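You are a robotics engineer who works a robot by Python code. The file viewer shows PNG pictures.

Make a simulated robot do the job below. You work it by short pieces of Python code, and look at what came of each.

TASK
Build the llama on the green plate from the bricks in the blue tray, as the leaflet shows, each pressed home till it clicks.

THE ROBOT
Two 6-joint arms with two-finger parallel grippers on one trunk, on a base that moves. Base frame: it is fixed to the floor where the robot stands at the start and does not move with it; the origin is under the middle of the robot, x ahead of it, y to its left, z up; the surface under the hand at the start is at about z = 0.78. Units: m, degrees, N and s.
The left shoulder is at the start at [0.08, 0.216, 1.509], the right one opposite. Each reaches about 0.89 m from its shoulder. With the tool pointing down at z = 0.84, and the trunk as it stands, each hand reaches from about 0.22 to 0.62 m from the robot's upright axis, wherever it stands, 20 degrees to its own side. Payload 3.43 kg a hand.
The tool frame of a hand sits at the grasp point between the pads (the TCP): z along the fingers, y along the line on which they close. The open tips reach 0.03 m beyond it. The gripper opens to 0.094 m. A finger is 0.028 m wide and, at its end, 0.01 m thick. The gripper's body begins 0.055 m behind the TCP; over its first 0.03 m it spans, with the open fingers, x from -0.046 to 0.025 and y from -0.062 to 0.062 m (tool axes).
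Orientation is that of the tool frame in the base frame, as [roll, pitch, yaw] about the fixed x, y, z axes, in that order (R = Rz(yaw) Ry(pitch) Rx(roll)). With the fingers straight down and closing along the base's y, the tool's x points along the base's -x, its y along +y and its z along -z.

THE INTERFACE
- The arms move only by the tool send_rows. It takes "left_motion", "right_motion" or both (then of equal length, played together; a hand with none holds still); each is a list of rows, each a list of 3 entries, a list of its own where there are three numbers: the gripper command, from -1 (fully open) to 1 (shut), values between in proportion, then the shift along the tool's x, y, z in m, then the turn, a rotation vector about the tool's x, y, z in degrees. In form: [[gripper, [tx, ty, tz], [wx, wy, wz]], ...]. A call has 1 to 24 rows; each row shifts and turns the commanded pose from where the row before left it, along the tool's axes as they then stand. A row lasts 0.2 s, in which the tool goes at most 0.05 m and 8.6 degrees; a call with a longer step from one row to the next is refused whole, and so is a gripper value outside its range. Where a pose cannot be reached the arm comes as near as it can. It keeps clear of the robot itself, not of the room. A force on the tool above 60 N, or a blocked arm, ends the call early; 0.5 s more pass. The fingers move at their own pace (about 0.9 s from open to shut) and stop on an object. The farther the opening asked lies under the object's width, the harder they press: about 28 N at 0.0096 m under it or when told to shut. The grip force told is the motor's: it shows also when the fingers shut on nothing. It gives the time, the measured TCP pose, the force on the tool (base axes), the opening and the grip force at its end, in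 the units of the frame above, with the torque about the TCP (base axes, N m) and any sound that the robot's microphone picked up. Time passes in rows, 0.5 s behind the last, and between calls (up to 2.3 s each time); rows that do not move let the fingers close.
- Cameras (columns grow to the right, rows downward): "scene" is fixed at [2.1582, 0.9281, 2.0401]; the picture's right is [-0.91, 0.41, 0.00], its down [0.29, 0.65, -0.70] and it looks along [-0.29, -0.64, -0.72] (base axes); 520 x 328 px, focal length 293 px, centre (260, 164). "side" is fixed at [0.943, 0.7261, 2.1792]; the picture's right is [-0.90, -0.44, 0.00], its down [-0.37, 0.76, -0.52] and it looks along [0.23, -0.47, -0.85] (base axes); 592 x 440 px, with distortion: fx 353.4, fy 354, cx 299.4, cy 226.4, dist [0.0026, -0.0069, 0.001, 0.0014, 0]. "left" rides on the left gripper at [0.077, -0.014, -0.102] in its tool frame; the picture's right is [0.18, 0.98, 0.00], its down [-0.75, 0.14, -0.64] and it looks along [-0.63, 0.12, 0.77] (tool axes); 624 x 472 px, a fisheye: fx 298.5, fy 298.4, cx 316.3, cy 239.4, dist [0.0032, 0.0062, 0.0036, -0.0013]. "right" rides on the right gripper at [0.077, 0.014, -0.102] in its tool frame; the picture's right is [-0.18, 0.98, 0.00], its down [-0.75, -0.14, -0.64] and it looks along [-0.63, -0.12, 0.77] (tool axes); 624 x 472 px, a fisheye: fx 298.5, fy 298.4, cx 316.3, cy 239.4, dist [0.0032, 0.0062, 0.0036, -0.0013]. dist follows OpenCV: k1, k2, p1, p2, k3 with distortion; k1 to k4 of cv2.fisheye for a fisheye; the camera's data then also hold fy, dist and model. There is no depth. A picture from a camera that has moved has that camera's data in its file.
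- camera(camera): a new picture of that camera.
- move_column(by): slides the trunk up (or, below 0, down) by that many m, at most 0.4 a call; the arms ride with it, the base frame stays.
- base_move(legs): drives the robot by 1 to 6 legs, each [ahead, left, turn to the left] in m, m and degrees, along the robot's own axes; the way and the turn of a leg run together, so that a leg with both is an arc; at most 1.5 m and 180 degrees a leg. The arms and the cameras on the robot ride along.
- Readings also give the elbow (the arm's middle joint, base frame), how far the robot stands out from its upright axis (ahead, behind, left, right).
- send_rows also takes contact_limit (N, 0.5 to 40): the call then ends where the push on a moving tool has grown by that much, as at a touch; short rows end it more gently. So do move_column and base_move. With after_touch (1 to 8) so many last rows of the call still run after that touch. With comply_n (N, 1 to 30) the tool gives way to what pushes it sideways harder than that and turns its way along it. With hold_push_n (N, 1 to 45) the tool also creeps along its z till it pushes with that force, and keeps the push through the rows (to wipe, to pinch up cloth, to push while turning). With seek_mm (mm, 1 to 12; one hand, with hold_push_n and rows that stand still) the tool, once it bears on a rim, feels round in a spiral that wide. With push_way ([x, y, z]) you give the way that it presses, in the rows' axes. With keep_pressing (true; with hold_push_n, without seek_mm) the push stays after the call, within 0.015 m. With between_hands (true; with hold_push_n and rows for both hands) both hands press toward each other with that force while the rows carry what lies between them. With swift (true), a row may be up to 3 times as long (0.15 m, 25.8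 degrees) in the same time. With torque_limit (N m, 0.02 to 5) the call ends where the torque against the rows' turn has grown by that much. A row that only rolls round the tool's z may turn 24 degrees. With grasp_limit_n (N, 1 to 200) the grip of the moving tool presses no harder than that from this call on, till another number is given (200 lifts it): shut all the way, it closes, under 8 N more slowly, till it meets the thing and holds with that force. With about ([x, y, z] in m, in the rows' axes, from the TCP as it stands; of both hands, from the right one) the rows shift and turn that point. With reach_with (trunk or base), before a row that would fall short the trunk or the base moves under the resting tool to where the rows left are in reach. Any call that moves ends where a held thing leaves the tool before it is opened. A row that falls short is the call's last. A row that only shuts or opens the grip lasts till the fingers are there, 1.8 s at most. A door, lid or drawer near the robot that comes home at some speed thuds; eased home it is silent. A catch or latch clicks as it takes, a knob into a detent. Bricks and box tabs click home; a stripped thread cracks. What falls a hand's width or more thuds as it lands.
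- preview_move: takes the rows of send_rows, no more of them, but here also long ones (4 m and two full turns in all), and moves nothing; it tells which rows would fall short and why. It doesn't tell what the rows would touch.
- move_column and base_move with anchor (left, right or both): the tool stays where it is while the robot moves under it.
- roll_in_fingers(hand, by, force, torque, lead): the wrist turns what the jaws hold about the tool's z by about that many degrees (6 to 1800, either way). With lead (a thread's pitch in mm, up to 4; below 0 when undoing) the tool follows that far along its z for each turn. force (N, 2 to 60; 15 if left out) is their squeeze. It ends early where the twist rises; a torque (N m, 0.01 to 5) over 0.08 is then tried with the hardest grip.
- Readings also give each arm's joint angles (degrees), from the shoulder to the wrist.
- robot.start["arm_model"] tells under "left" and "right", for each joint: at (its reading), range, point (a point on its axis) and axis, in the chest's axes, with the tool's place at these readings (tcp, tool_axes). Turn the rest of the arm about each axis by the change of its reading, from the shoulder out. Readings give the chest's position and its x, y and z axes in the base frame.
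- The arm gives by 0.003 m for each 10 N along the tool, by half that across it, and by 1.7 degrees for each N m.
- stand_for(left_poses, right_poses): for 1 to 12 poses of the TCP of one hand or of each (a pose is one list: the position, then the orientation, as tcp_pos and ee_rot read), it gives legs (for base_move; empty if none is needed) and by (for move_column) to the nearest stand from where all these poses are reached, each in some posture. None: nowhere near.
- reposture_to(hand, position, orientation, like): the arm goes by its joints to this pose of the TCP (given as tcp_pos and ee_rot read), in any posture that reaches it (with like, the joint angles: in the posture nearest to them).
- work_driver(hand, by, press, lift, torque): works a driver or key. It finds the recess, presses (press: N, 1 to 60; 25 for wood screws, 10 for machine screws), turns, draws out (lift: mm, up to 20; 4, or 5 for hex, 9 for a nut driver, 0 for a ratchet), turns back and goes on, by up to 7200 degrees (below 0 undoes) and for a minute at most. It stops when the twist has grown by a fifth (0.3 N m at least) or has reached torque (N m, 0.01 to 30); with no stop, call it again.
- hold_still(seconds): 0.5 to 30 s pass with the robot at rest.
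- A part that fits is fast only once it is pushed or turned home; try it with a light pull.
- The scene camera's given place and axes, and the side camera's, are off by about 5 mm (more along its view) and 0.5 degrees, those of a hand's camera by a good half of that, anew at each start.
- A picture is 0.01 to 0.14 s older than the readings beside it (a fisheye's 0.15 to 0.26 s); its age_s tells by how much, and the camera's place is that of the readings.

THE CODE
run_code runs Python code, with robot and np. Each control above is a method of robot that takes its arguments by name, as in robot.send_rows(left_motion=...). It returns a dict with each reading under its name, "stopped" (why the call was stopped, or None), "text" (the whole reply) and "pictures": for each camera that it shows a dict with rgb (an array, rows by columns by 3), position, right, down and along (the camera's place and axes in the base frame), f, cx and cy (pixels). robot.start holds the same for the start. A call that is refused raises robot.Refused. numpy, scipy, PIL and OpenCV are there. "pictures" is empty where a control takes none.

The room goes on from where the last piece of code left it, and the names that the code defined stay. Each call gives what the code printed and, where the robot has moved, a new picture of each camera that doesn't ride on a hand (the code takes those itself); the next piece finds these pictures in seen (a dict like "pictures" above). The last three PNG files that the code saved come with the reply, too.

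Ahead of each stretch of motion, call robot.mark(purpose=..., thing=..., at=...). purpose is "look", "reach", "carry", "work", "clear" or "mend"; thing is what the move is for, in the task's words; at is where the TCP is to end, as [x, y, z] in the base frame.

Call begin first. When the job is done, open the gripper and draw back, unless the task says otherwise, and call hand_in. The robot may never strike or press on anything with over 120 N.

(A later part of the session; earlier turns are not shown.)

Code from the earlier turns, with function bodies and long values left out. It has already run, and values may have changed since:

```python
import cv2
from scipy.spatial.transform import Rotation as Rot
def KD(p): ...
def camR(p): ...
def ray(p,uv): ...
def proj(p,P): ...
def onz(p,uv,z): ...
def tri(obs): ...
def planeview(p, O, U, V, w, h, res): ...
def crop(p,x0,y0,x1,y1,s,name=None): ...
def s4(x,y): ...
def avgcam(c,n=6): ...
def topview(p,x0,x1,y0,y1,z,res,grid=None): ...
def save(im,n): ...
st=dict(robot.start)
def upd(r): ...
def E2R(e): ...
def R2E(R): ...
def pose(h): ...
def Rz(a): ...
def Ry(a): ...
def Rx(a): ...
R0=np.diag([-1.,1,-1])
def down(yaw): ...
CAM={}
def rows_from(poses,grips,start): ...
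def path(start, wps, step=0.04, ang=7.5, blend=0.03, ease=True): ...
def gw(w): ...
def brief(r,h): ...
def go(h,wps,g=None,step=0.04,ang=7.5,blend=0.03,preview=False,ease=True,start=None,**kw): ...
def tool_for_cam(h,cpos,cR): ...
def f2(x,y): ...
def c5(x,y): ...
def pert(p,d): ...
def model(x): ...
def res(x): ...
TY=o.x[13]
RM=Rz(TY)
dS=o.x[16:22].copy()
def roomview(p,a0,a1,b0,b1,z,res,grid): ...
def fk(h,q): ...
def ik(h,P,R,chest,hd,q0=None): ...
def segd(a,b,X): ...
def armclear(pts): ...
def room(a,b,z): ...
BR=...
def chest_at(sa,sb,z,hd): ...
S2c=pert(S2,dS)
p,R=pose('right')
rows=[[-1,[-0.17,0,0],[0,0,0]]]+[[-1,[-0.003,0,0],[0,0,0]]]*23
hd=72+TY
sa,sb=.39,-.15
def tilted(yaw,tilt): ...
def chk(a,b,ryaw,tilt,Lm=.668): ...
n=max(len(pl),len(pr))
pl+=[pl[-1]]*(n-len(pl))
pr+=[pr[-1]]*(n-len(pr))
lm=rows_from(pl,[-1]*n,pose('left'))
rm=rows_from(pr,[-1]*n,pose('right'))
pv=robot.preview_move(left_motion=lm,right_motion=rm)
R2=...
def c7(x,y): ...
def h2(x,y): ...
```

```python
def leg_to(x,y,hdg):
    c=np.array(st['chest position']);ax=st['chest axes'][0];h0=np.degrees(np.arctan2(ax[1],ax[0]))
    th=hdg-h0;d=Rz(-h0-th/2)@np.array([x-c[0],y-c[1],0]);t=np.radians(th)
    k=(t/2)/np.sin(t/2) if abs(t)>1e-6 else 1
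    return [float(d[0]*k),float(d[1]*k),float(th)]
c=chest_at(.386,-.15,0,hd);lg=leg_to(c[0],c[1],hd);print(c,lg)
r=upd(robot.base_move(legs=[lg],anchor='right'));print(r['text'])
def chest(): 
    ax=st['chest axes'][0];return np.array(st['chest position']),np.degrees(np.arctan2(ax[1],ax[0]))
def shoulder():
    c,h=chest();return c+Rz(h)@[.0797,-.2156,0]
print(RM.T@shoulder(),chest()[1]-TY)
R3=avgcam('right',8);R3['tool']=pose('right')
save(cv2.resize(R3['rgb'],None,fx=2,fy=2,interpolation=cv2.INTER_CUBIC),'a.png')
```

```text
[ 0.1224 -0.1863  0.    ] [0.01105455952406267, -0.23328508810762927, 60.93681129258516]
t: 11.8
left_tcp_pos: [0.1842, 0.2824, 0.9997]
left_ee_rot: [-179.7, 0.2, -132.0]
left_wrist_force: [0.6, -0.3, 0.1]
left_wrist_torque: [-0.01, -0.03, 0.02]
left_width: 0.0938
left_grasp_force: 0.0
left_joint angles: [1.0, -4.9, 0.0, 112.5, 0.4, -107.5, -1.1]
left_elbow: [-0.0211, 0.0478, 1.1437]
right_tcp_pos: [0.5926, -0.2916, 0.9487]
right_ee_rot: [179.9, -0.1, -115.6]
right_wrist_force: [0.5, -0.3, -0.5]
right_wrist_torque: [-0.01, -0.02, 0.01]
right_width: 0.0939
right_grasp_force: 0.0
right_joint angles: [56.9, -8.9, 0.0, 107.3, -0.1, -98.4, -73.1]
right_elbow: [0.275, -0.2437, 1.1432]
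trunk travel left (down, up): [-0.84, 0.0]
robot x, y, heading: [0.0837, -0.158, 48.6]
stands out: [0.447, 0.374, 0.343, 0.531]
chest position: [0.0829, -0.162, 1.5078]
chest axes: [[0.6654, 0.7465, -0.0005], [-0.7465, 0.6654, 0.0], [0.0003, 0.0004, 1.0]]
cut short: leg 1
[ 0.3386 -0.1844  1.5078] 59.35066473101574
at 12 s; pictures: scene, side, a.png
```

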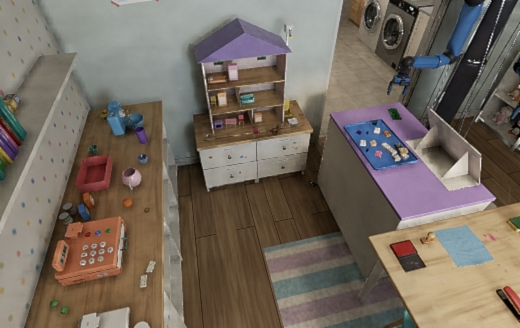

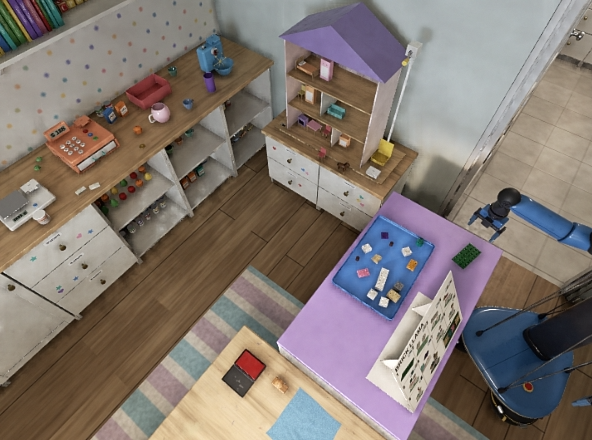

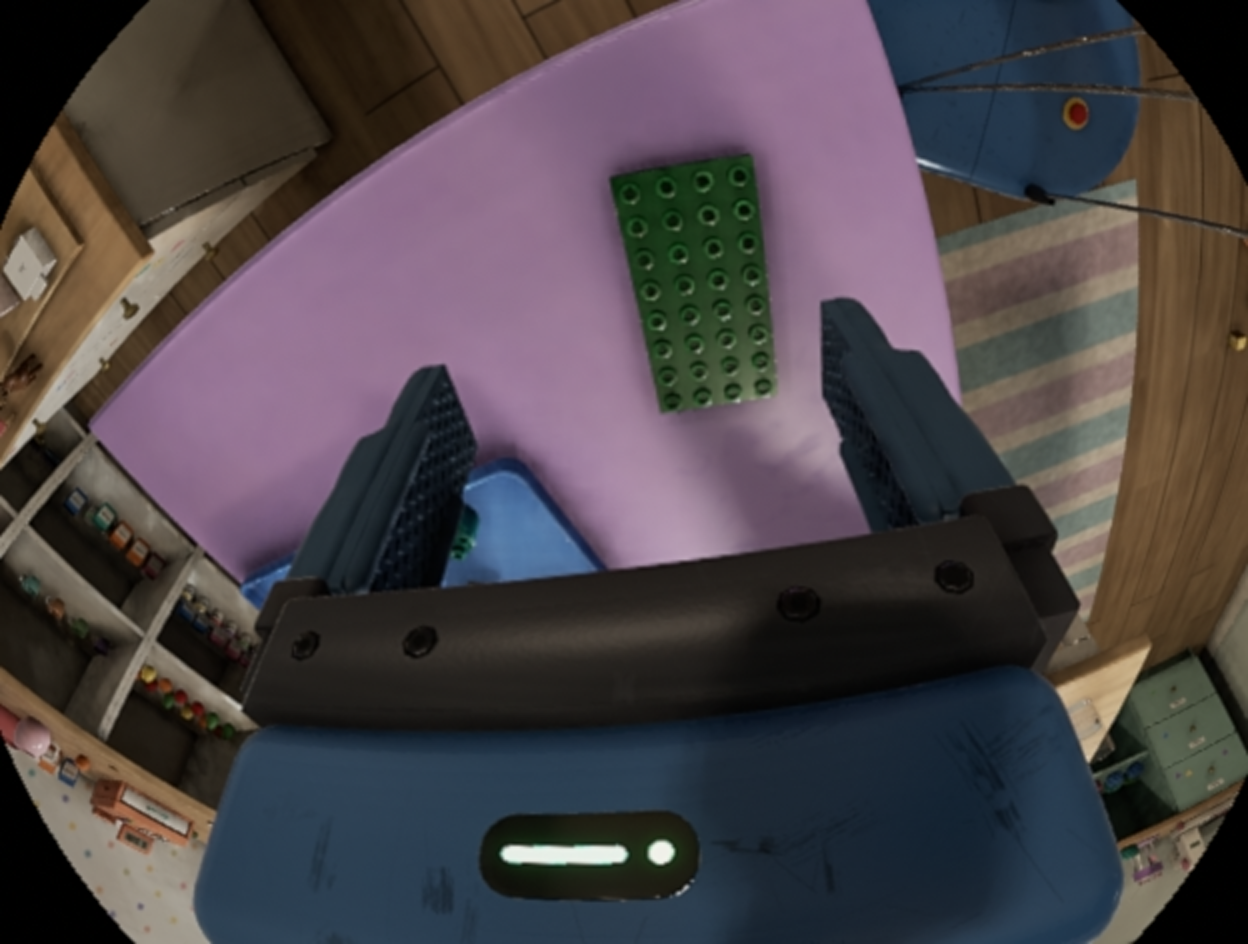

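```python
print({k:v for k,v in r.items() if k not in('text','pictures')})
print(onz(R3,[h2(611,178),h2(751,155),h2(777,396),h2(661,412)],0.785))
S3c=pert(seen['side'],dS)
save(roomview(S3c,-0.3,0.6,-0.7,0.3,0.2,0.001,0.1),'a.png')
```

```text
{'stopped': None, 't': 11.8, 'left_tcp_pos': [0.1842, 0.2824, 0.9997], 'left_ee_rot': [-179.7, 0.2, -132.0], 'left_wrist_force': [0.6, -0.3, 0.1], 'left_wrist_torque': [-0.01, -0.03, 0.02], 'left_width': 0.0938, 'left_grasp_force': 0.0, 'left_joint angles': [1.0, -4.9, 0.0, 112.5, 0.4, -107.5, -1.1], 'left_elbow': [-0.0211, 0.0478, 1.1437], 'right_tcp_pos': [0.5926, -0.2916, 0.9487], 'right_ee_rot': [179.9, -0.1, -115.6], 'right_wrist_force': [0.5, -0.3, -0.5], 'right_wrist_torque': [-0.01, -0.02, 0.01], 'right_width': 0.0939, 'right_grasp_force': 0.0, 'right_joint angles': [56.9, -8.9, 0.0, 107.3, -0.1, -98.4, -73.1], 'right_elbow': [0.275, -0.2437, 1.1432], 'trunk travel left (down, up)': [-0.84, 0.0], 'robot x, y, heading': [0.0837, -0.158, 48.6], 'stands out': [0.447, 0.374, 0.343, 0.531], 'chest position': [0.0829, -0.162, 1.5078], 'chest axes': [[0.6654, 0.7465, -0.0005], [-0.7465, 0.6654, 0.0], [0.0003, 0.0004, 1.0]], 'cut short': 'leg 1'}
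[[ 0.5848 -0.3176  0.785 ]
 [ 0.5286 -0.2916  0.785 ]
 [ 0.5819 -0.1754  0.785 ]
 [ 0.6383 -0.203   0.785 ]]
at 12 s; pictures: a.png
```

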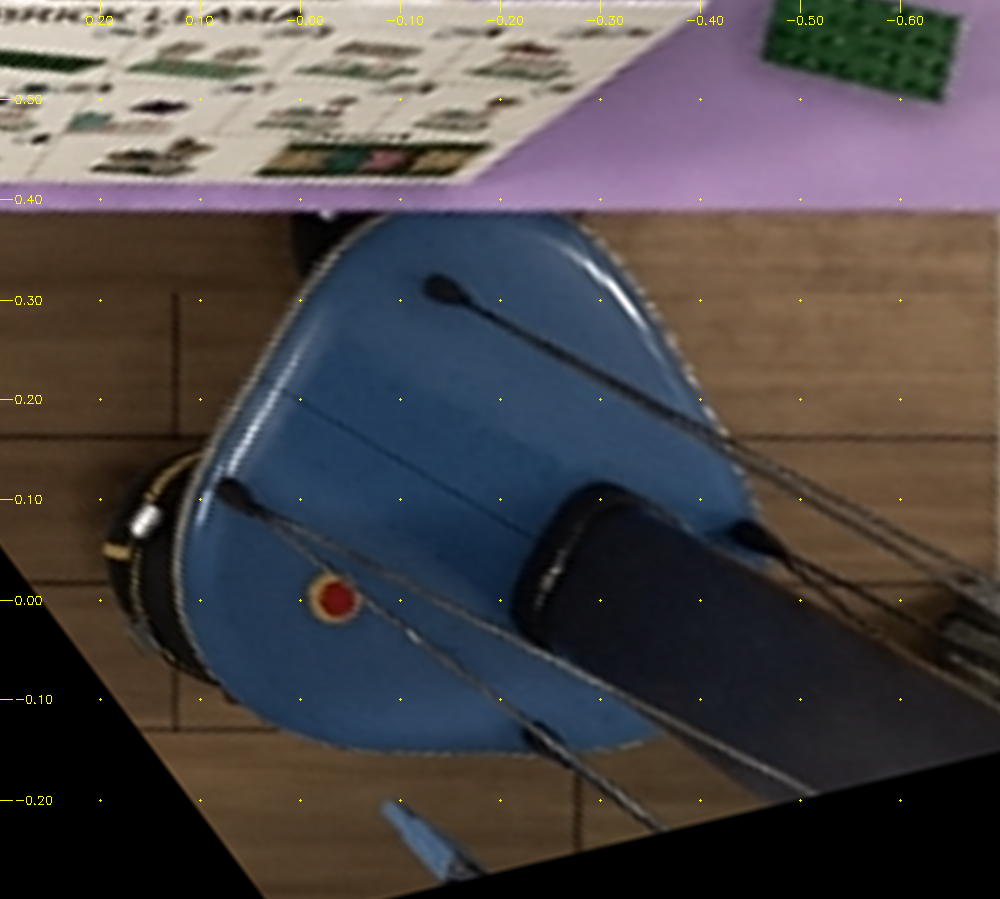

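```python
lg=leg_to(c[0],c[1],hd);print(lg)
r=upd(robot.base_move(legs=[lg]));print(r['stopped'],r['text'])
print(RM.T@shoulder(),chest()[1]-TY)
R4=avgcam('right',8);R4['tool']=pose('right')
save(cv2.resize(R4['rgb'],None,fx=2,fy=2,interpolation=cv2.INTER_CUBIC),'a.png')
```

```text
[0.003072694483548013, -0.04634111139060492, 12.649335268984252]
None t: 13.5
left_tcp_pos: [0.1236, 0.2686, 1.0009]
left_ee_rot: [-179.6, 0.1, -119.2]
left_wrist_force: [0.8, 0.1, -0.2]
left_wrist_torque: [0.02, 0.0, 0.0]
left_width: 0.0938
left_grasp_force: 0.2
left_joint angles: [1.0, -4.9, 0.0, 112.5, 0.4, -107.5, -1.1]
left_elbow: [-0.0248, -0.0065, 1.1416]
right_tcp_pos: [0.6498, -0.2, 0.9473]
right_ee_rot: [-180.0, -0.1, -102.8]
right_wrist_force: [0.3, -0.2, -0.2]
right_wrist_torque: [-0.02, 0.02, 0.0]
right_width: 0.0939
right_grasp_force: 0.0
right_joint angles: [56.9, -8.9, 0.0, 107.3, -0.1, -98.4, -73.1]
right_elbow: [0.3306, -0.2242, 1.1462]
trunk travel left (down, up): [-0.84, 0.0]
robot x, y, heading: [0.1188, -0.1856, 60.8]
stands out: [0.447, 0.382, 0.353, 0.532]
chest position: [0.1235, -0.1868, 1.5082]
chest axes: [[0.4842, 0.875, -0.0003], [-0.875, 0.4842, 0.0012], [0.0012, -0.0003, 1.0]]
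[ 0.3867 -0.15    1.5082] 72.10430007947981
at 14 s; pictures: scene, side, a.png
```

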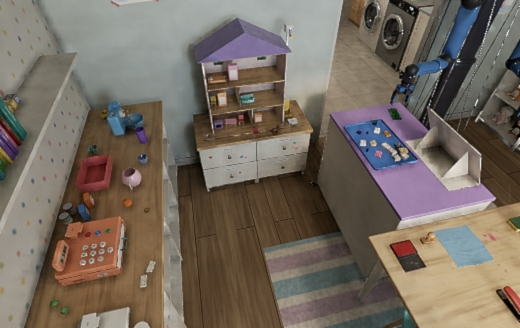

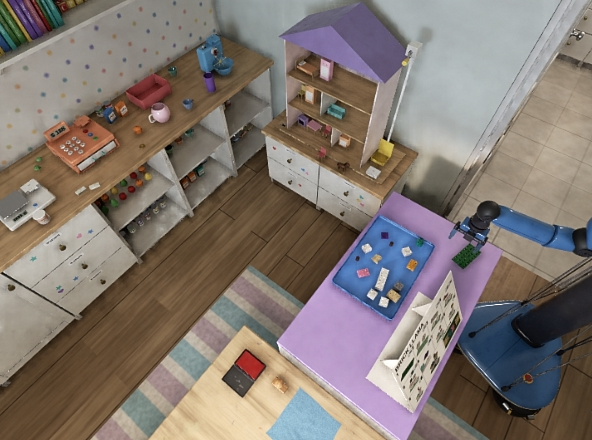

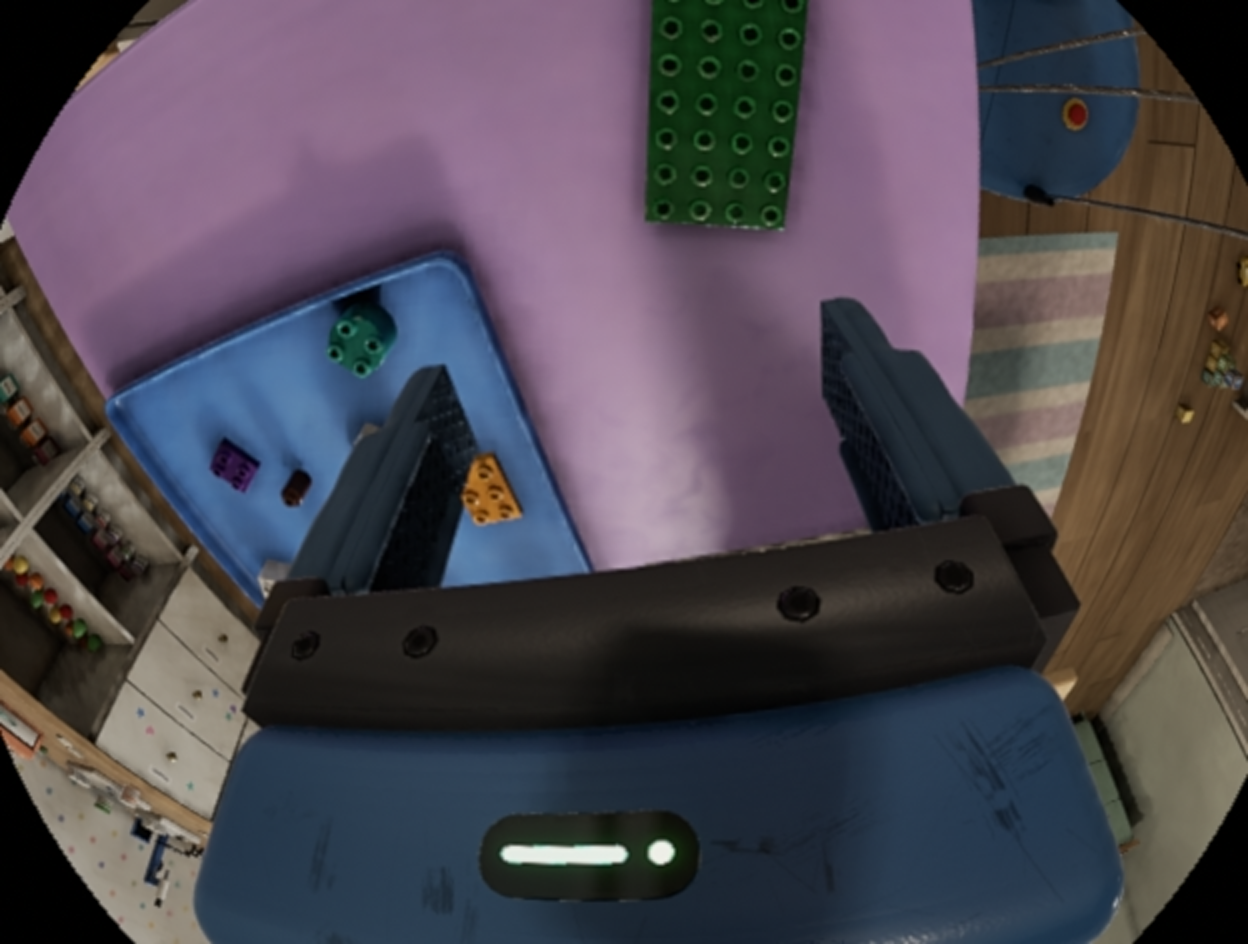

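```python
def snap(n=8):
    p=avgcam('right',n);p['tool']=pose('right');p['w']=st['right_width'];p['q']=st['right_joint angles'];PICS.append(p);return p
PICS=[R2,R3,R4]
def show(p,n='a.png'): save(cv2.resize(p['rgb'][:320],None,fx=2.5,fy=2.5,interpolation=cv2.INTER_CUBIC),n)
def mark(pu,th,at): robot.mark(purpose=pu,thing=th,at=[round(float(x),4) for x in at])
cc,hh=chest()
for z in(1.45,1.40,1.37,1.34,1.31):
    o_=[]
    for (a,b) in((.62,-.16),(.632,-.098)):
        o_.append(max([tz for tz in np.arange(.7,1.02,.01) if ik('right',room(a,b,tz),down(66),np.r_[cc[:2],z],hh)[2]<.1]))
    print(z,np.round(o_,2))
mark('reach','white 2x2 brick (front leg)',room(.848,.018,.82))
go('right',[(room(.848,.018,.98),down(44))],g=gw(.056))
P=snap();show(P)
save(roomview(P,0.73,1.06,-0.1,0.36,0.802,0.0004,0.05),'b.png')
```

```text
1.45 [0.98 0.98]
1.4 [0.93 0.93]
1.37 [0.9 0.9]
1.34 [0.87 0.87]
1.31 [0.84 0.84]
stopped: None | t 15.4 pos [0.8352, -0.144, 0.9817] rot [180.0, 0.0, -136.3] F [-0.6, -0.1, 0.6] T [-0.01, 0.0, 0.02] w 0.0562 gf 0.1
    {"right joints allow a turn about the tool's z of": [200.0, -130.0]}
at 15 s; pictures: scene, side, a.png, b.png
```

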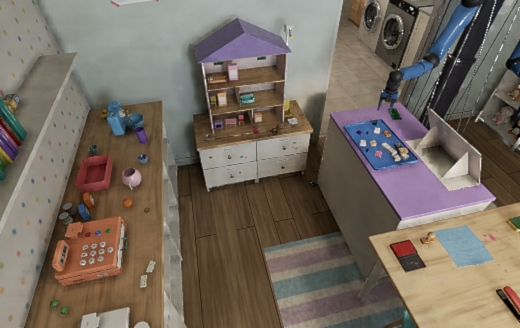

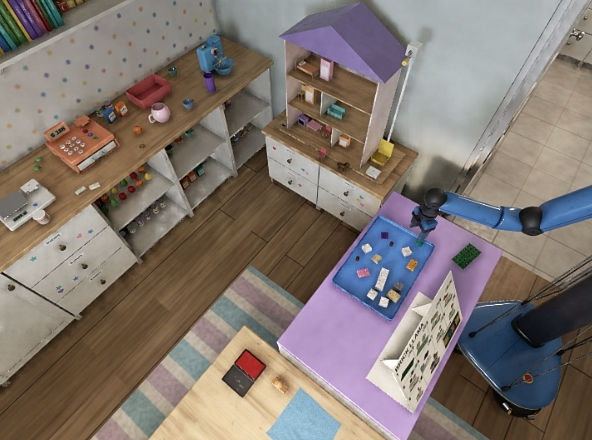

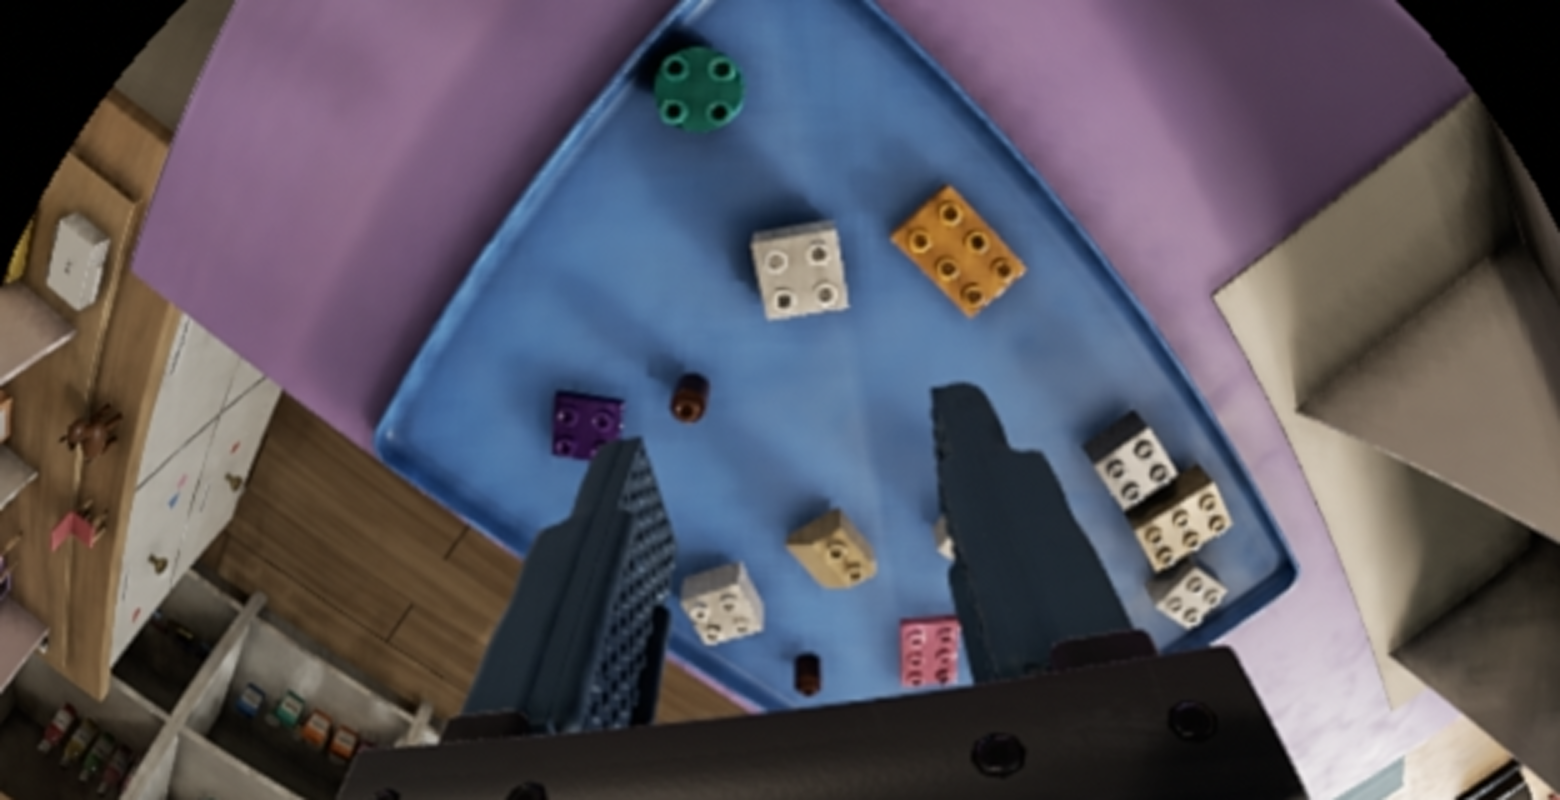

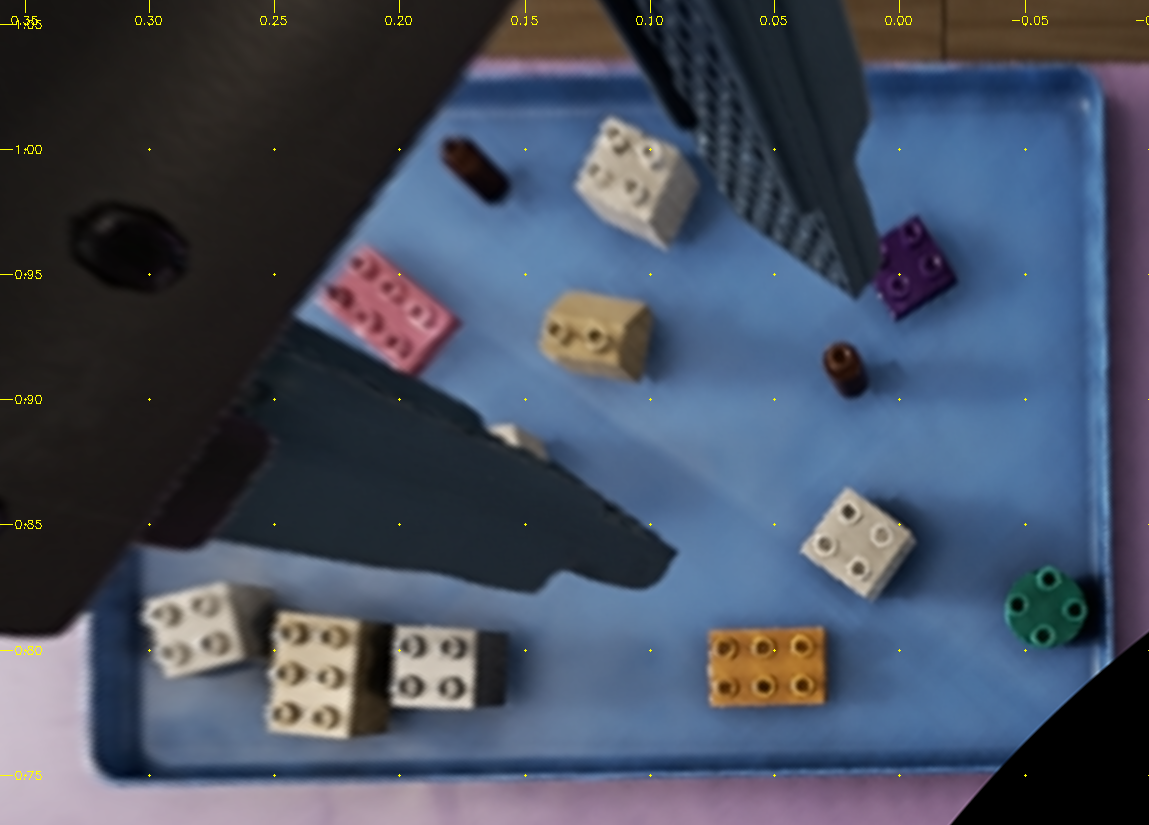

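```python
def h25(x,y): return ((x+.5)/2.5-.5,(y+.5)/2.5-.5)
CAMT=np.mean([p['tool'][1].T@(p['position']-p['tool'][0]) for p in PICS],0)
CAMR=Rot.from_matrix([p['tool'][1].T@camR(p) for p in PICS]).mean().as_matrix()
for p in PICS: print(p['tool'][1].T@(p['position']-p['tool'][0]),Rot.from_matrix(CAMR.T@p['tool'][1].T@camR(p)).as_rotvec(degrees=True))
def setcam(p,t,R):
    q=dict(p);q['position']=np.array(t);q['right'],q['down'],q['along']=np.array(R).T;return q
TC=setcam(P,CAMT,CAMR)
def ony(c,uv,y):
    d=ray(c,uv);return c['position']+d*((y-c['position'][1])/d[:,1])[:,None]
print(ony(TC,[h2(443,365),h2(476,440)],-.047),ony(TC,[h2(821,303),h2(824,388)],.047))
print(ony(TC,[h25(641,437),h25(677,545)],-.0281),ony(TC,[h25(932,388),h25(938,500)],.0281))
def onzt(c,uv,z):
    d=ray(c,uv);return c['position']+d*((z-c['position'][2])/d[:,2])[:,None]
print(onzt(TC,[h2(443,365),h2(476,440),h2(821,303),h2(824,388),h25(641,437),h25(677,545),h25(932,388),h25(938,500)],.03))
crop(R4,130,130,530,310,4,'a.png');crop(P,130,130,530,310,4,'b.png')
```

```text
[ 0.078   0.0125 -0.1012] [-0.0236  0.0196 -0.0407]
[ 0.0758  0.0151 -0.1026] [-0.0551 -0.0695 -0.0641]
[ 0.0779  0.0143 -0.1049] [0.0711 0.0309 0.1872]
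[ 0.0778  0.0134 -0.1015] [ 0.0075  0.0189 -0.0824]
[[ 0.0166 -0.047   0.0278]
 [-0.0088 -0.047   0.0292]] [[ 0.0184  0.047   0.0231]
 [-0.0043  0.047   0.0217]]
[[ 0.0164 -0.0281  0.0287]
 [-0.0107 -0.0281  0.0286]] [[ 0.0225  0.0281  0.0154]
 [-0.0054  0.0281  0.0226]]
[[ 0.0156 -0.048   0.03  ]
 [-0.0093 -0.0473  0.03  ]
 [ 0.0152  0.0488  0.03  ]
 [-0.0098  0.0492  0.03  ]
 [ 0.0158 -0.0285  0.03  ]
 [-0.0116 -0.0285  0.03  ]
 [ 0.0157  0.0299  0.03  ]
 [-0.0103  0.0289  0.03  ]]
at 15 s; pictures: a.png, b.png
```

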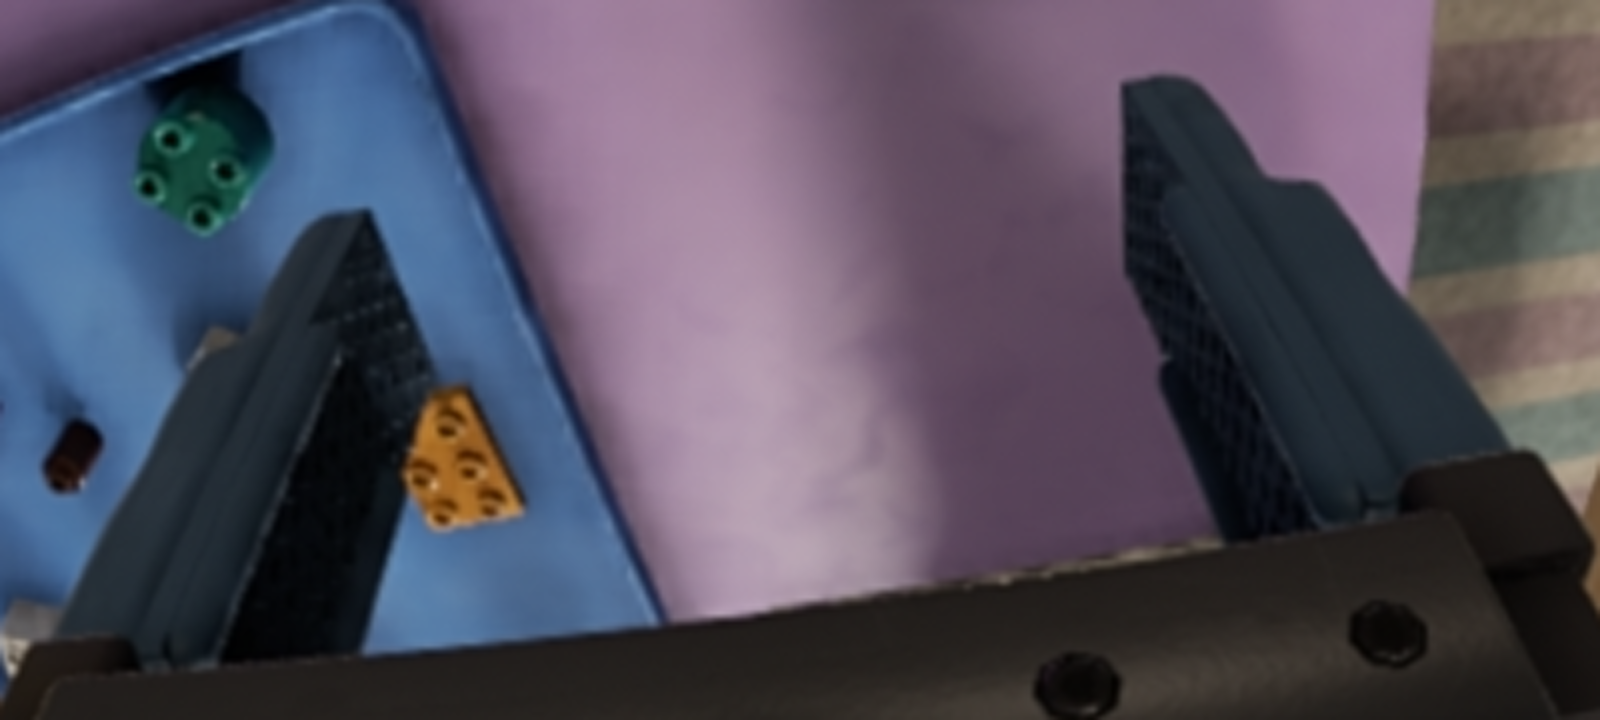

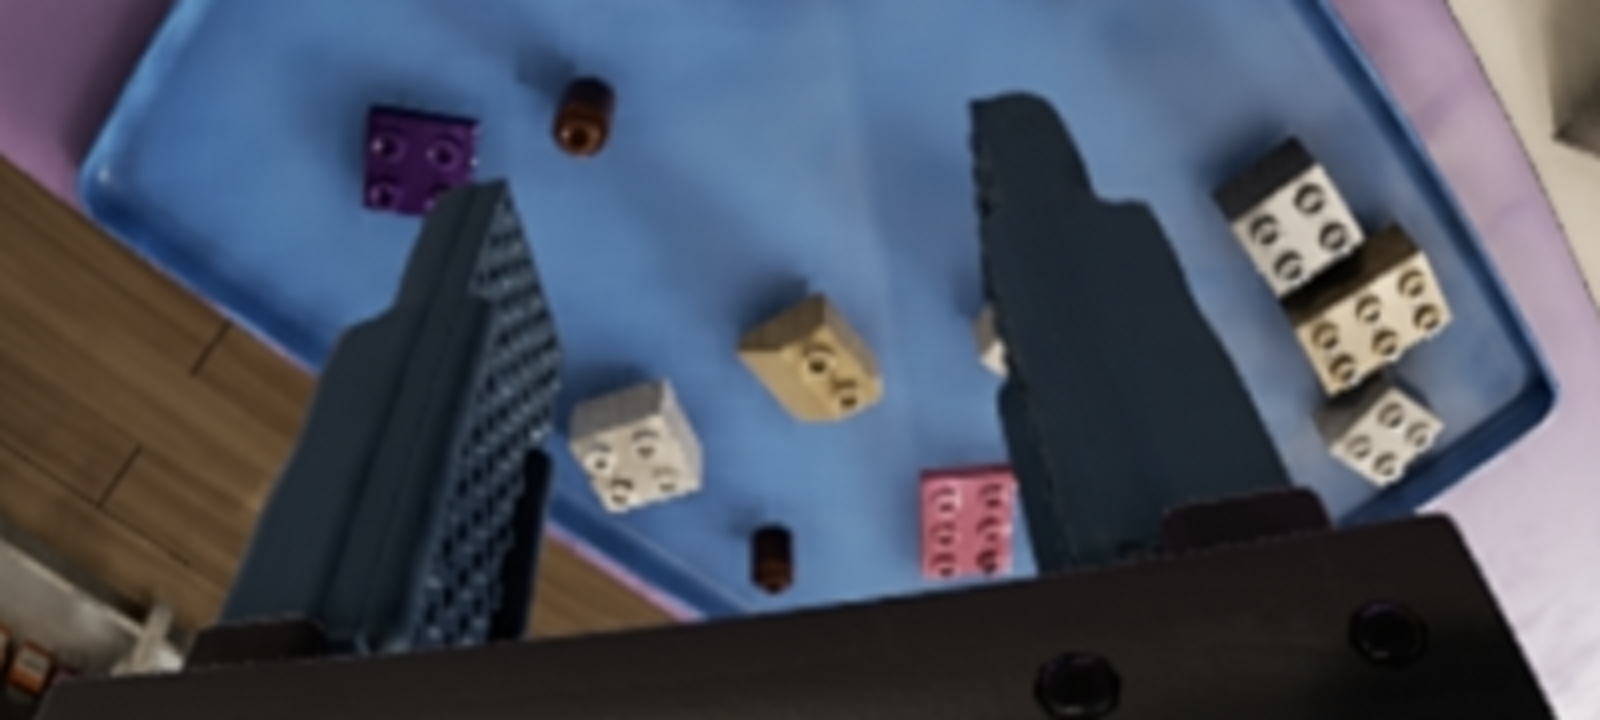

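```python
from scipy.ndimage import map_coordinates,gaussian_filter
CAMT=np.array([0.0745,0.0131,-0.1005])
CAMR=Rot.from_matrix([p['tool'][1].T@camR(p) for p in PICS]+[CAM['right'][1]]).mean().as_matrix()
def wcam(p):
    t,R=p['tool'];return setcam(p,t+R@CAMT,R@CAMR)
def tcam(p): return setcam(p,CAMT,CAMR)
DIM=dict(p=.016,H=.0192,h=.0064,sr=.0047,si=.0031,sh=.0042,gap=.0001)
def part(kind,nx,ny,h,at=(0,0,0)): return dict(kind=kind,nx=nx,ny=ny,h=h,at=np.array(at,float))
def studs(b):
    p=DIM['p'];xs=(np.arange(b['nx'])-(b['nx']-1)/2)*p;ys=(np.arange(b['ny'])-(b['ny']-1)/2)*p
    if b['kind']=='slope': xs=xs[1:]
    return np.array([[x,y,b['h']] for x in xs for y in ys])+b['at']
def inside(b,X,e=1.5e-4):
    Y=X-b['at'];hx=b['nx']*DIM['p']/2-DIM['gap'];hy=b['ny']*DIM['p']/2-DIM['gap']
    m=(Y[...,2]>-e)&(Y[...,2]<b['h']-e)
    if b['kind']=='round': m&=np.hypot(Y[...,0],Y[...,1])<hx-e
    else: m&=(abs(Y[...,0])<hx-e)&(abs(Y[...,1])<hy-e)
    if b['kind']=='slope': m&=Y[...,2]<b['h']+Y[...,0]*(b['h']-.0035)/hx-e
    p=DIM['p'];ix=np.clip(np.round(Y[...,0]/p+(b['nx']-1)/2),1 if b['kind']=='slope' else 0,b['nx']-1);iy=np.clip(np.round(Y[...,1]/p+(b['ny']-1)/2),0,b['ny']-1)
    m|=(np.hypot(Y[...,0]-(ix-(b['nx']-1)/2)*p,Y[...,1]-(iy-(b['ny']-1)/2)*p)<DIM['sr']-e)&(Y[...,2]>b['h']-2*e)&(Y[...,2]<b['h']+DIM['sh']-e)
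    return m
def edges(b,cam,ds=.001):
    P=[];T=[];K=[]
    def line(a,c,k):
        a=np.array(a,float)+b['at'];c=np.array(c,float)+b['at'];l=np.linalg.norm(c-a);n=max(2,int(l/ds))
        for t in np.linspace(min(.4,.0012/l),1-min(.4,.0012/l),n): P.append(a+(c-a)*t);T.append((c-a)/l);K.append(k)
    def circ(c,r,k):
        for t in np.linspace(0,2*np.pi,max(12,int(2*np.pi*r/ds/1.3)),endpoint=False):
            P.append(c+[r*np.cos(t),r*np.sin(t),0]);T.append([-np.sin(t),np.cos(t),0]);K.append(k)
    hx=b['nx']*DIM['p']/2-DIM['gap'];hy=b['ny']*DIM['p']/2-DIM['gap'];h=b['h']
    if b['kind']=='round':
        circ(b['at'],hx,0);circ(b['at']+[0,0,h],hx,1)
        d=cam[:2]-b['at'][:2];D=np.linalg.norm(d)
        if D>hx*1.05:
            for s in(1,-1):
                t=np.arctan2(d[1],d[0])+s*np.arccos(hx/D);line([hx*np.cos(t),hx*np.sin(t),0],[hx*np.cos(t),hx*np.sin(t),h],2)
    else:
        prof=[(-hx,0),(hx,0),(hx,h),(-hx,h)] if b['kind']=='box' else [(-hx,0),(hx,0),(hx,h),(0,h),(-hx,.0035)]
        for i,(x,z) in enumerate(prof):
            x2,z2=prof[(i+1)%len(prof)];line([x,-hy,z],[x,hy,z],0 if z==0 else 1)
            for s in(1,-1): line([x,s*hy,z],[x2,s*hy,z2],0 if z+z2==0 else (2 if x==x2 else 1))
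    for s in studs(b): circ(s+[0,0,DIM['sh']],DIM['sr'],3);circ(s+[0,0,DIM['sh']],DIM['si'],4);circ(s,DIM['sr'],5)
    return np.array(P),np.array(T,float),np.array(K)
def in_hand(X,w,m=.0012):
    x,y,z=X[...,0],abs(X[...,1]),X[...,2]
    return ((abs(x)<.0135+m)&(y>w/2-m*.3)&(z<.03+m)&(y<w/2+m+np.where(z>.012,.010,.019)))|((z<-.054)&(x<.026))
def visible(c,Xw,solids,margin=.0012):
    d=c['position']-Xw;d/=np.linalg.norm(d,axis=1)[:,None]
    s=np.r_[np.arange(.0004,.008,.0004),np.arange(.008,.03,.001),np.arange(.03,.13,.002)]
    Y=Xw[:,None]+d[:,None]*s[:,None];hid=np.zeros(len(Xw),bool)
    for parts,(t,R) in solids:
        Z=(Y-t)@R
        for b in parts: hid|=inside(b,Z).any(1)
    if 'tool' in c:
        t,R=c['tool'];D=np.linalg.norm(c['position']-Xw,axis=1)
        s=np.arange(.03,.19,.0015);Y=c['position']-d[:,None]*s[:,None]
        hid|=(in_hand((Y-t)@R,c.get('w',.094),margin)&(s<D[:,None])).any(1)
    return ~hid
def mpts(c,parts,T,others=(),use=None,only=None):
    t,R=T;E=[edges(b,R.T@(c['position']-t)) for b in (only or parts)]
    P,Tn,K=[np.concatenate([e[i] for e in E]) for i in range(3)]
    if use is not None: m=np.isin(K,use);P,Tn,K=P[m],Tn[m],K[m]
    Xw=P@R.T+t;uv=proj(c,Xw)
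    m=(uv[:,0]>4)&(uv[:,1]>4)&(uv[:,0]<619)&(uv[:,1]<400);P,Tn,K,Xw=P[m],Tn[m],K[m],Xw[m]
    m=visible(c,Xw,[(parts,T)]+list(others));return P[m],Tn[m],K[m]
def search(c,Xw,Tw,rad):
    uv=proj(c,Xw);tg=proj(c,Xw+Tw*1e-4)-uv;tg/=np.linalg.norm(tg,axis=1)[:,None]+1e-12;n=np.c_[-tg[:,1],tg[:,0]]
    if '_f' not in c: c['_f']=[__import__('scipy').ndimage.spline_filter(c['rgb'][...,k].astype(float),3) for k in range(3)]
    s=np.arange(-rad-1,rad+1.01,.25);pr=0
    for o in(-.7,0,.7):
        Q=uv[:,None]+n[:,None]*s[:,None]+tg[:,None]*o
        pr=pr+np.stack([map_coordinates(f,[Q[...,1],Q[...,0]],order=3,prefilter=False,mode='nearest') for f in c['_f']],-1)/3
    g=np.linalg.norm(pr[:,4:]-pr[:,:-4],axis=2);s=s[2:-2]
    pk=(g[:,1:-1]>=g[:,:-2])&(g[:,1:-1]>=g[:,2:]);sc=np.where(pk,np.sqrt(g[:,1:-1])*np.exp(-.5*(s[1:-1]/(rad*.8))**2),0)
    i=sc.argmax(1)+1;a=np.arange(len(i));g0,g1,g2=g[a,i-1],g[a,i],g[a,i+1]
    off=s[i]+.25*np.clip(.5*(g0-g2)/np.minimum(g0-2*g1+g2,-1e-9),-1,1)
    w=np.where(sc.max(1)>0,np.clip((g1-3)/20,0,1),0)
    return uv+n*off[:,None],n,w
def applyd(T,x): return T[0]+x[:3]*1e-3,Rot.from_rotvec(x[3:6],degrees=True).as_matrix()@T[1]
KW=np.array([.7,1,1,.6,.5,.4])
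def fit(c,parts,T,free=(0,1,5),others=(),rads=(6,4,3,2,1.5,1.5),use=(0,1,2,3,4,5),only=None,quiet=False):
    free=list(free)
    for rad in rads:
        u=[k for k in use if k<3] if rad>3 and min(use)<3 else use
        P,Tn,K=mpts(c,parts,T,others,u,only)
        q,n,w=search(c,P@T[1].T+T[0],Tn@T[1].T,rad);w=w*KW[K]
        def f(x):
            d=np.zeros(6);d[free]=x;t,R=applyd(T,d);return ((proj(c,P@R.T+t)-q)*n).sum(1)
        x=np.zeros(len(free));r0=f(x);J=np.array([(f(np.eye(len(free))[i]*.01)-r0)/.01 for i in range(len(free))]).T
        for it in range(8):
            r=r0+J@x;ww=w/(1+(r/max(.4,rad/(2+it)))**2);H=J.T@(J*ww[:,None])+np.eye(len(free))*.02;x=-np.linalg.solve(H,J.T@(ww*r0))
        d=np.zeros(6);d[free]=x;T=applyd(T,d)
    r=r0+J@x;fit.last=dict(P=P,q=q,n=n,w=w,K=K,r=r,score=(w*np.exp(-r*r/.3)).sum()/KW[K].sum())
    if not quiet: print('fit',T[0].round(4),R2E(T[1]).round(2),'n',len(P),'med %.2f score %.2f'%(np.median(abs(r[w>0.1])),fit.last['score']))
    return T
def overlay(c,groups,name,pad=25,size=1100):
    pts=[]
    for i,(parts,T) in enumerate(groups):
        P,Tn,K=mpts(c,parts,T,[g for j,g in enumerate(groups) if j!=i]);pts.append(proj(c,P@T[1].T+T[0]))
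    a=np.concatenate(pts);x0,y0=np.maximum(a.min(0)-pad,0).astype(int);x1,y1=np.minimum(a.max(0)+pad,c['rgb'].shape[1::-1]).astype(int)
    s=max(1,int(min(size*.75/(x1-x0),size/(y1-y0))));im=crop(c,x0,y0,x1,y1,s);im=(255*(im/255.)**.8).astype(np.uint8);im2=im.copy()
    for i,p in enumerate(pts):
        for u,v in p: cv2.circle(im2,(int(((u-x0+.5)*s-.5)*8),int(((v-y0+.5)*s-.5)*8)),9,[(255,0,0),(255,255,0),(0,255,255)][i%3],-1,cv2.LINE_AA,3)
    save(np.hstack([im,im2]),name)
H,h_=DIM['H'],DIM['h']
B22=[part('box',2,2,H)];B26=[part('box',6,2,H)];B23=[part('box',3,2,H)];P23=[part('box',3,2,h_)];P22=[part('box',2,2,h_)];SL=[part('slope',2,2,H)];RD2=[part('round',2,2,H)];RD1=[part('round',1,1,H)]
BASE=[part('box',8,4,h_,(0,0,-h_))]
c=wcam(P)
TD=fit(c,B22,(room(.843,.019,.783),Rz(44)));TD=fit(c,B22,TD,free=(0,1,2,5),rads=(2,1.5,1.5))
TO=fit(c,P23,(room(.793,.056,.783),Rz(90+TY)));TO=fit(c,P23,TO,free=(0,1,2,5),rads=(2,1.5,1.5))
overlay(c,[(B22,TD),(P23,TO)],'a.png',10)
for p in(R2,R3,R4):
    c=wcam(p);TP=fit(c,BASE,(np.array([.586,-.248,.786]),Rz(-114.4)));TP=fit(c,BASE,TP,free=(0,1,2,5),rads=(3,2,1.5,1.5))
    if p is R3: overlay(c,[(BASE,TP)],'b.png',10)
```

```text
fit [ 0.8336 -0.1422  0.783 ] [ 0.    0.   43.38] n 398 med 0.22 score 0.74
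fit [ 0.8337 -0.1421  0.7825] [ 0.    0.   43.39] n 399 med 0.22 score 0.74
fit [ 0.7924 -0.0936  0.783 ] [ 0.    0.   80.35] n 496 med 0.29 score 0.66
fit [ 0.7924 -0.0935  0.7827] [ 0.    0.   80.35] n 496 med 0.29 score 0.66
fit [ 0.5871 -0.2464  0.786 ] [   0.      0.   -114.41] n 2008 med 0.44 score 0.44
fit [ 0.5874 -0.2453  0.7827] [   0.      0.   -114.42] n 2007 med 0.31 score 0.59
fit [ 0.5851 -0.2476  0.786 ] [   0.      0.   -114.89] n 2007 med 0.45 score 0.43
fit [ 0.5857 -0.2461  0.7821] [   0.      0.   -114.82] n 2008 med 0.30 score 0.60
fit [ 0.5884 -0.2476  0.786 ] [   0.     0.  -114.9] n 1523 med 0.62 score 0.36
fit [ 0.589  -0.246   0.7811] [   0.      0.   -114.85] n 1548 med 0.25 score 0.69
at 15 s; pictures: a.png, b.png
```

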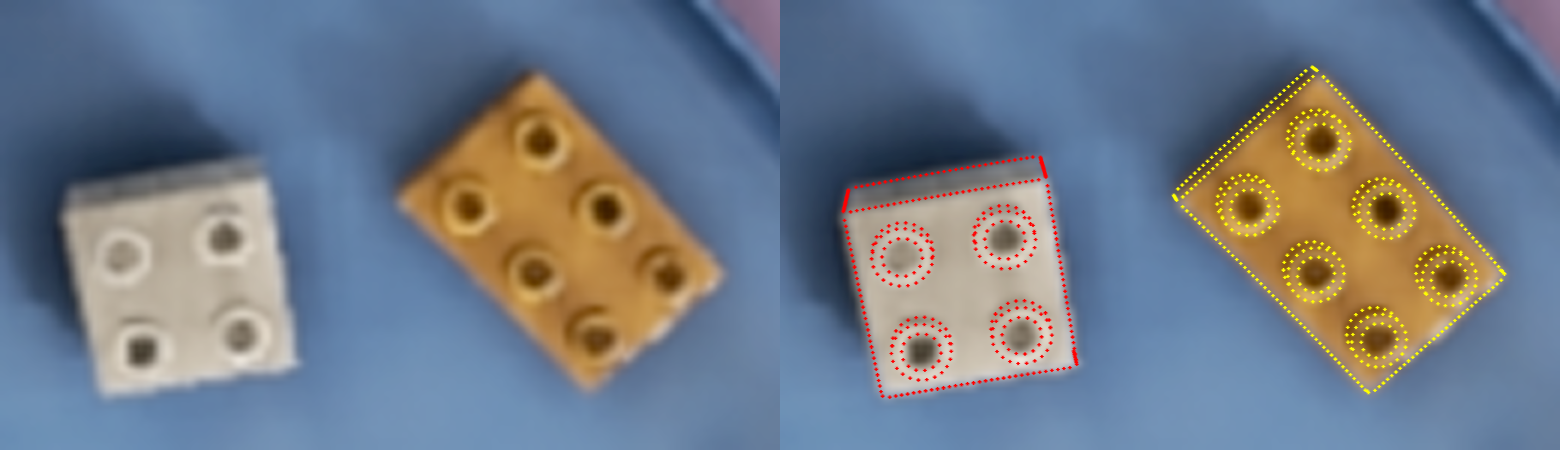

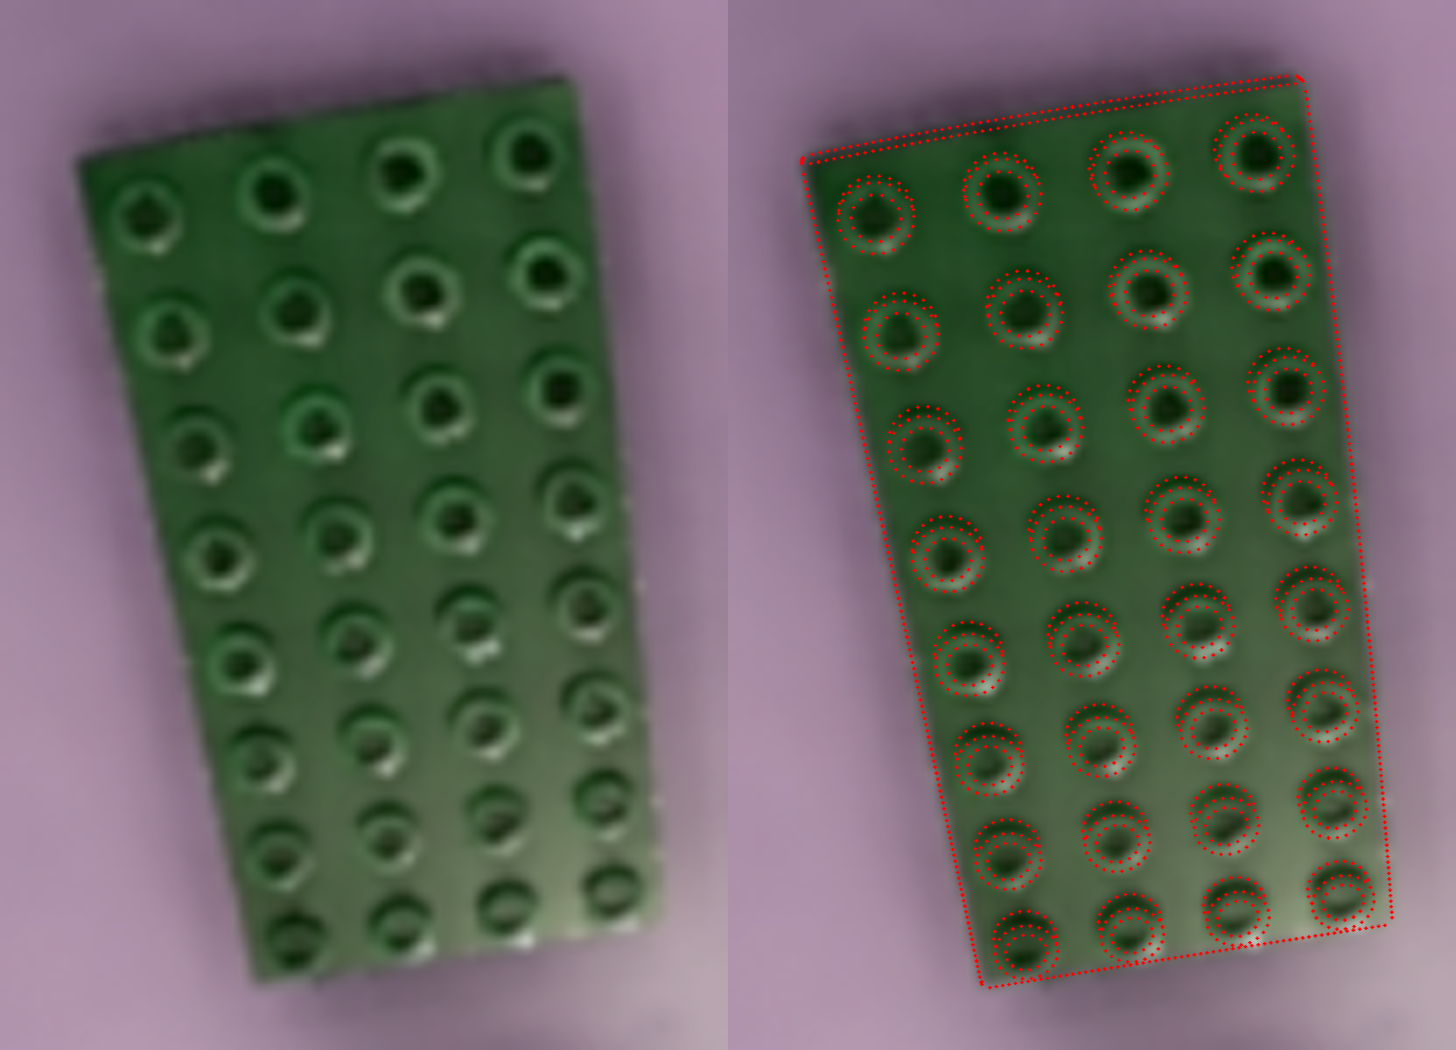

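```python
c=wcam(P);ZF=.7827
TB={'D':TD}
MOD={'D':B22,'C':B22,'A':B22,'B':B22,'grey':B22,'tan':B23,'pink':P23,'purple':P22,'slope':SL,'teal':RD2,'e1':RD1,'e2':RD1,'body':B26}
for n,a,b,y in(('C',.991,.108,65),('A',.807,.282,102),('tan',.789,.234,86),('grey',.793,.185,90),('pink',.943,.212,50),('purple',.963,.003,30),('slope',.931,.126,172),('teal',.817,-.059,42),('e1',.994,.173,0),('e2',.915,.022,0)):
    print(n,end=' ');TB[n]=fit(c,MOD[n],(room(a,b,ZF),Rz(y+TY)),free=(0,1) if n[0]=='e' else (0,1,5),rads=(4,3,2,1.5,1.5))
overlay(c,[(MOD[n],TB[n]) for n in TB],'b.png',10,1500)
r=upd(robot.move_column(by=-0.11));brief(r,'right');print(st['chest position'])
P=snap();c=wcam(P)
TD=fit(c,B22,TD);TD=fit(c,B22,TD,free=(0,1,2,5),rads=(2,1.5,1.5))
overlay(c,[(B22,TD)],'a.png',15)
```

```text
C fit [ 0.997  -0.0817  0.7827] [ 0.    0.   53.82] n 438 med 0.21 score 0.70
A fit [0.8501 0.1231 0.7827] [ 0.    0.   92.35] n 336 med 0.31 score 0.57
tan fit [0.817  0.0743 0.7827] [ 0.    0.   72.34] n 569 med 0.59 score 0.33
grey fit [0.817  0.0324 0.7827] [ 0.    0.   76.36] n 398 med 0.20 score 0.70
pink fit [0.9658 0.031  0.7827] [ 0.   0.  39.8] n 438 med 0.44 score 0.47
purple fit [ 0.946  -0.1826  0.7827] [ 0.    0.   21.85] n 298 med 0.32 score 0.55
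slope fit [ 0.9421 -0.0533  0.7827] [  0.     0.   158.76] n 367 med 0.34 score 0.51
teal fit [ 0.7921 -0.2133  0.7827] [ 0.    0.   28.56] n 332 med 0.50 score 0.37
e1 fit [ 1.0146 -0.019   0.7827] [  0.     0.   -11.06] n 117 med 0.86 score 0.29
e2 fit [ 0.9057 -0.1505  0.7827] [  0.     0.   -11.06] n 145 med 0.52 score 0.42
stopped: None | t 17.3 pos [0.836, -0.1447, 0.8731] rot [-180.0, 0.1, -136.0] F [-0.3, -0.5, 0.1] T [0.0, -0.01, 0.01] w 0.0562 gf 0.2
[0.122, -0.1862, 1.3981]
fit [ 0.8344 -0.1426  0.7825] [ 0.    0.   43.42] n 394 med 0.23 score 0.71
fit [ 0.8345 -0.1426  0.7823] [ 0.    0.   43.43] n 394 med 0.23 score 0.71
at 17 s; pictures: scene, side, b.png, a.png
```

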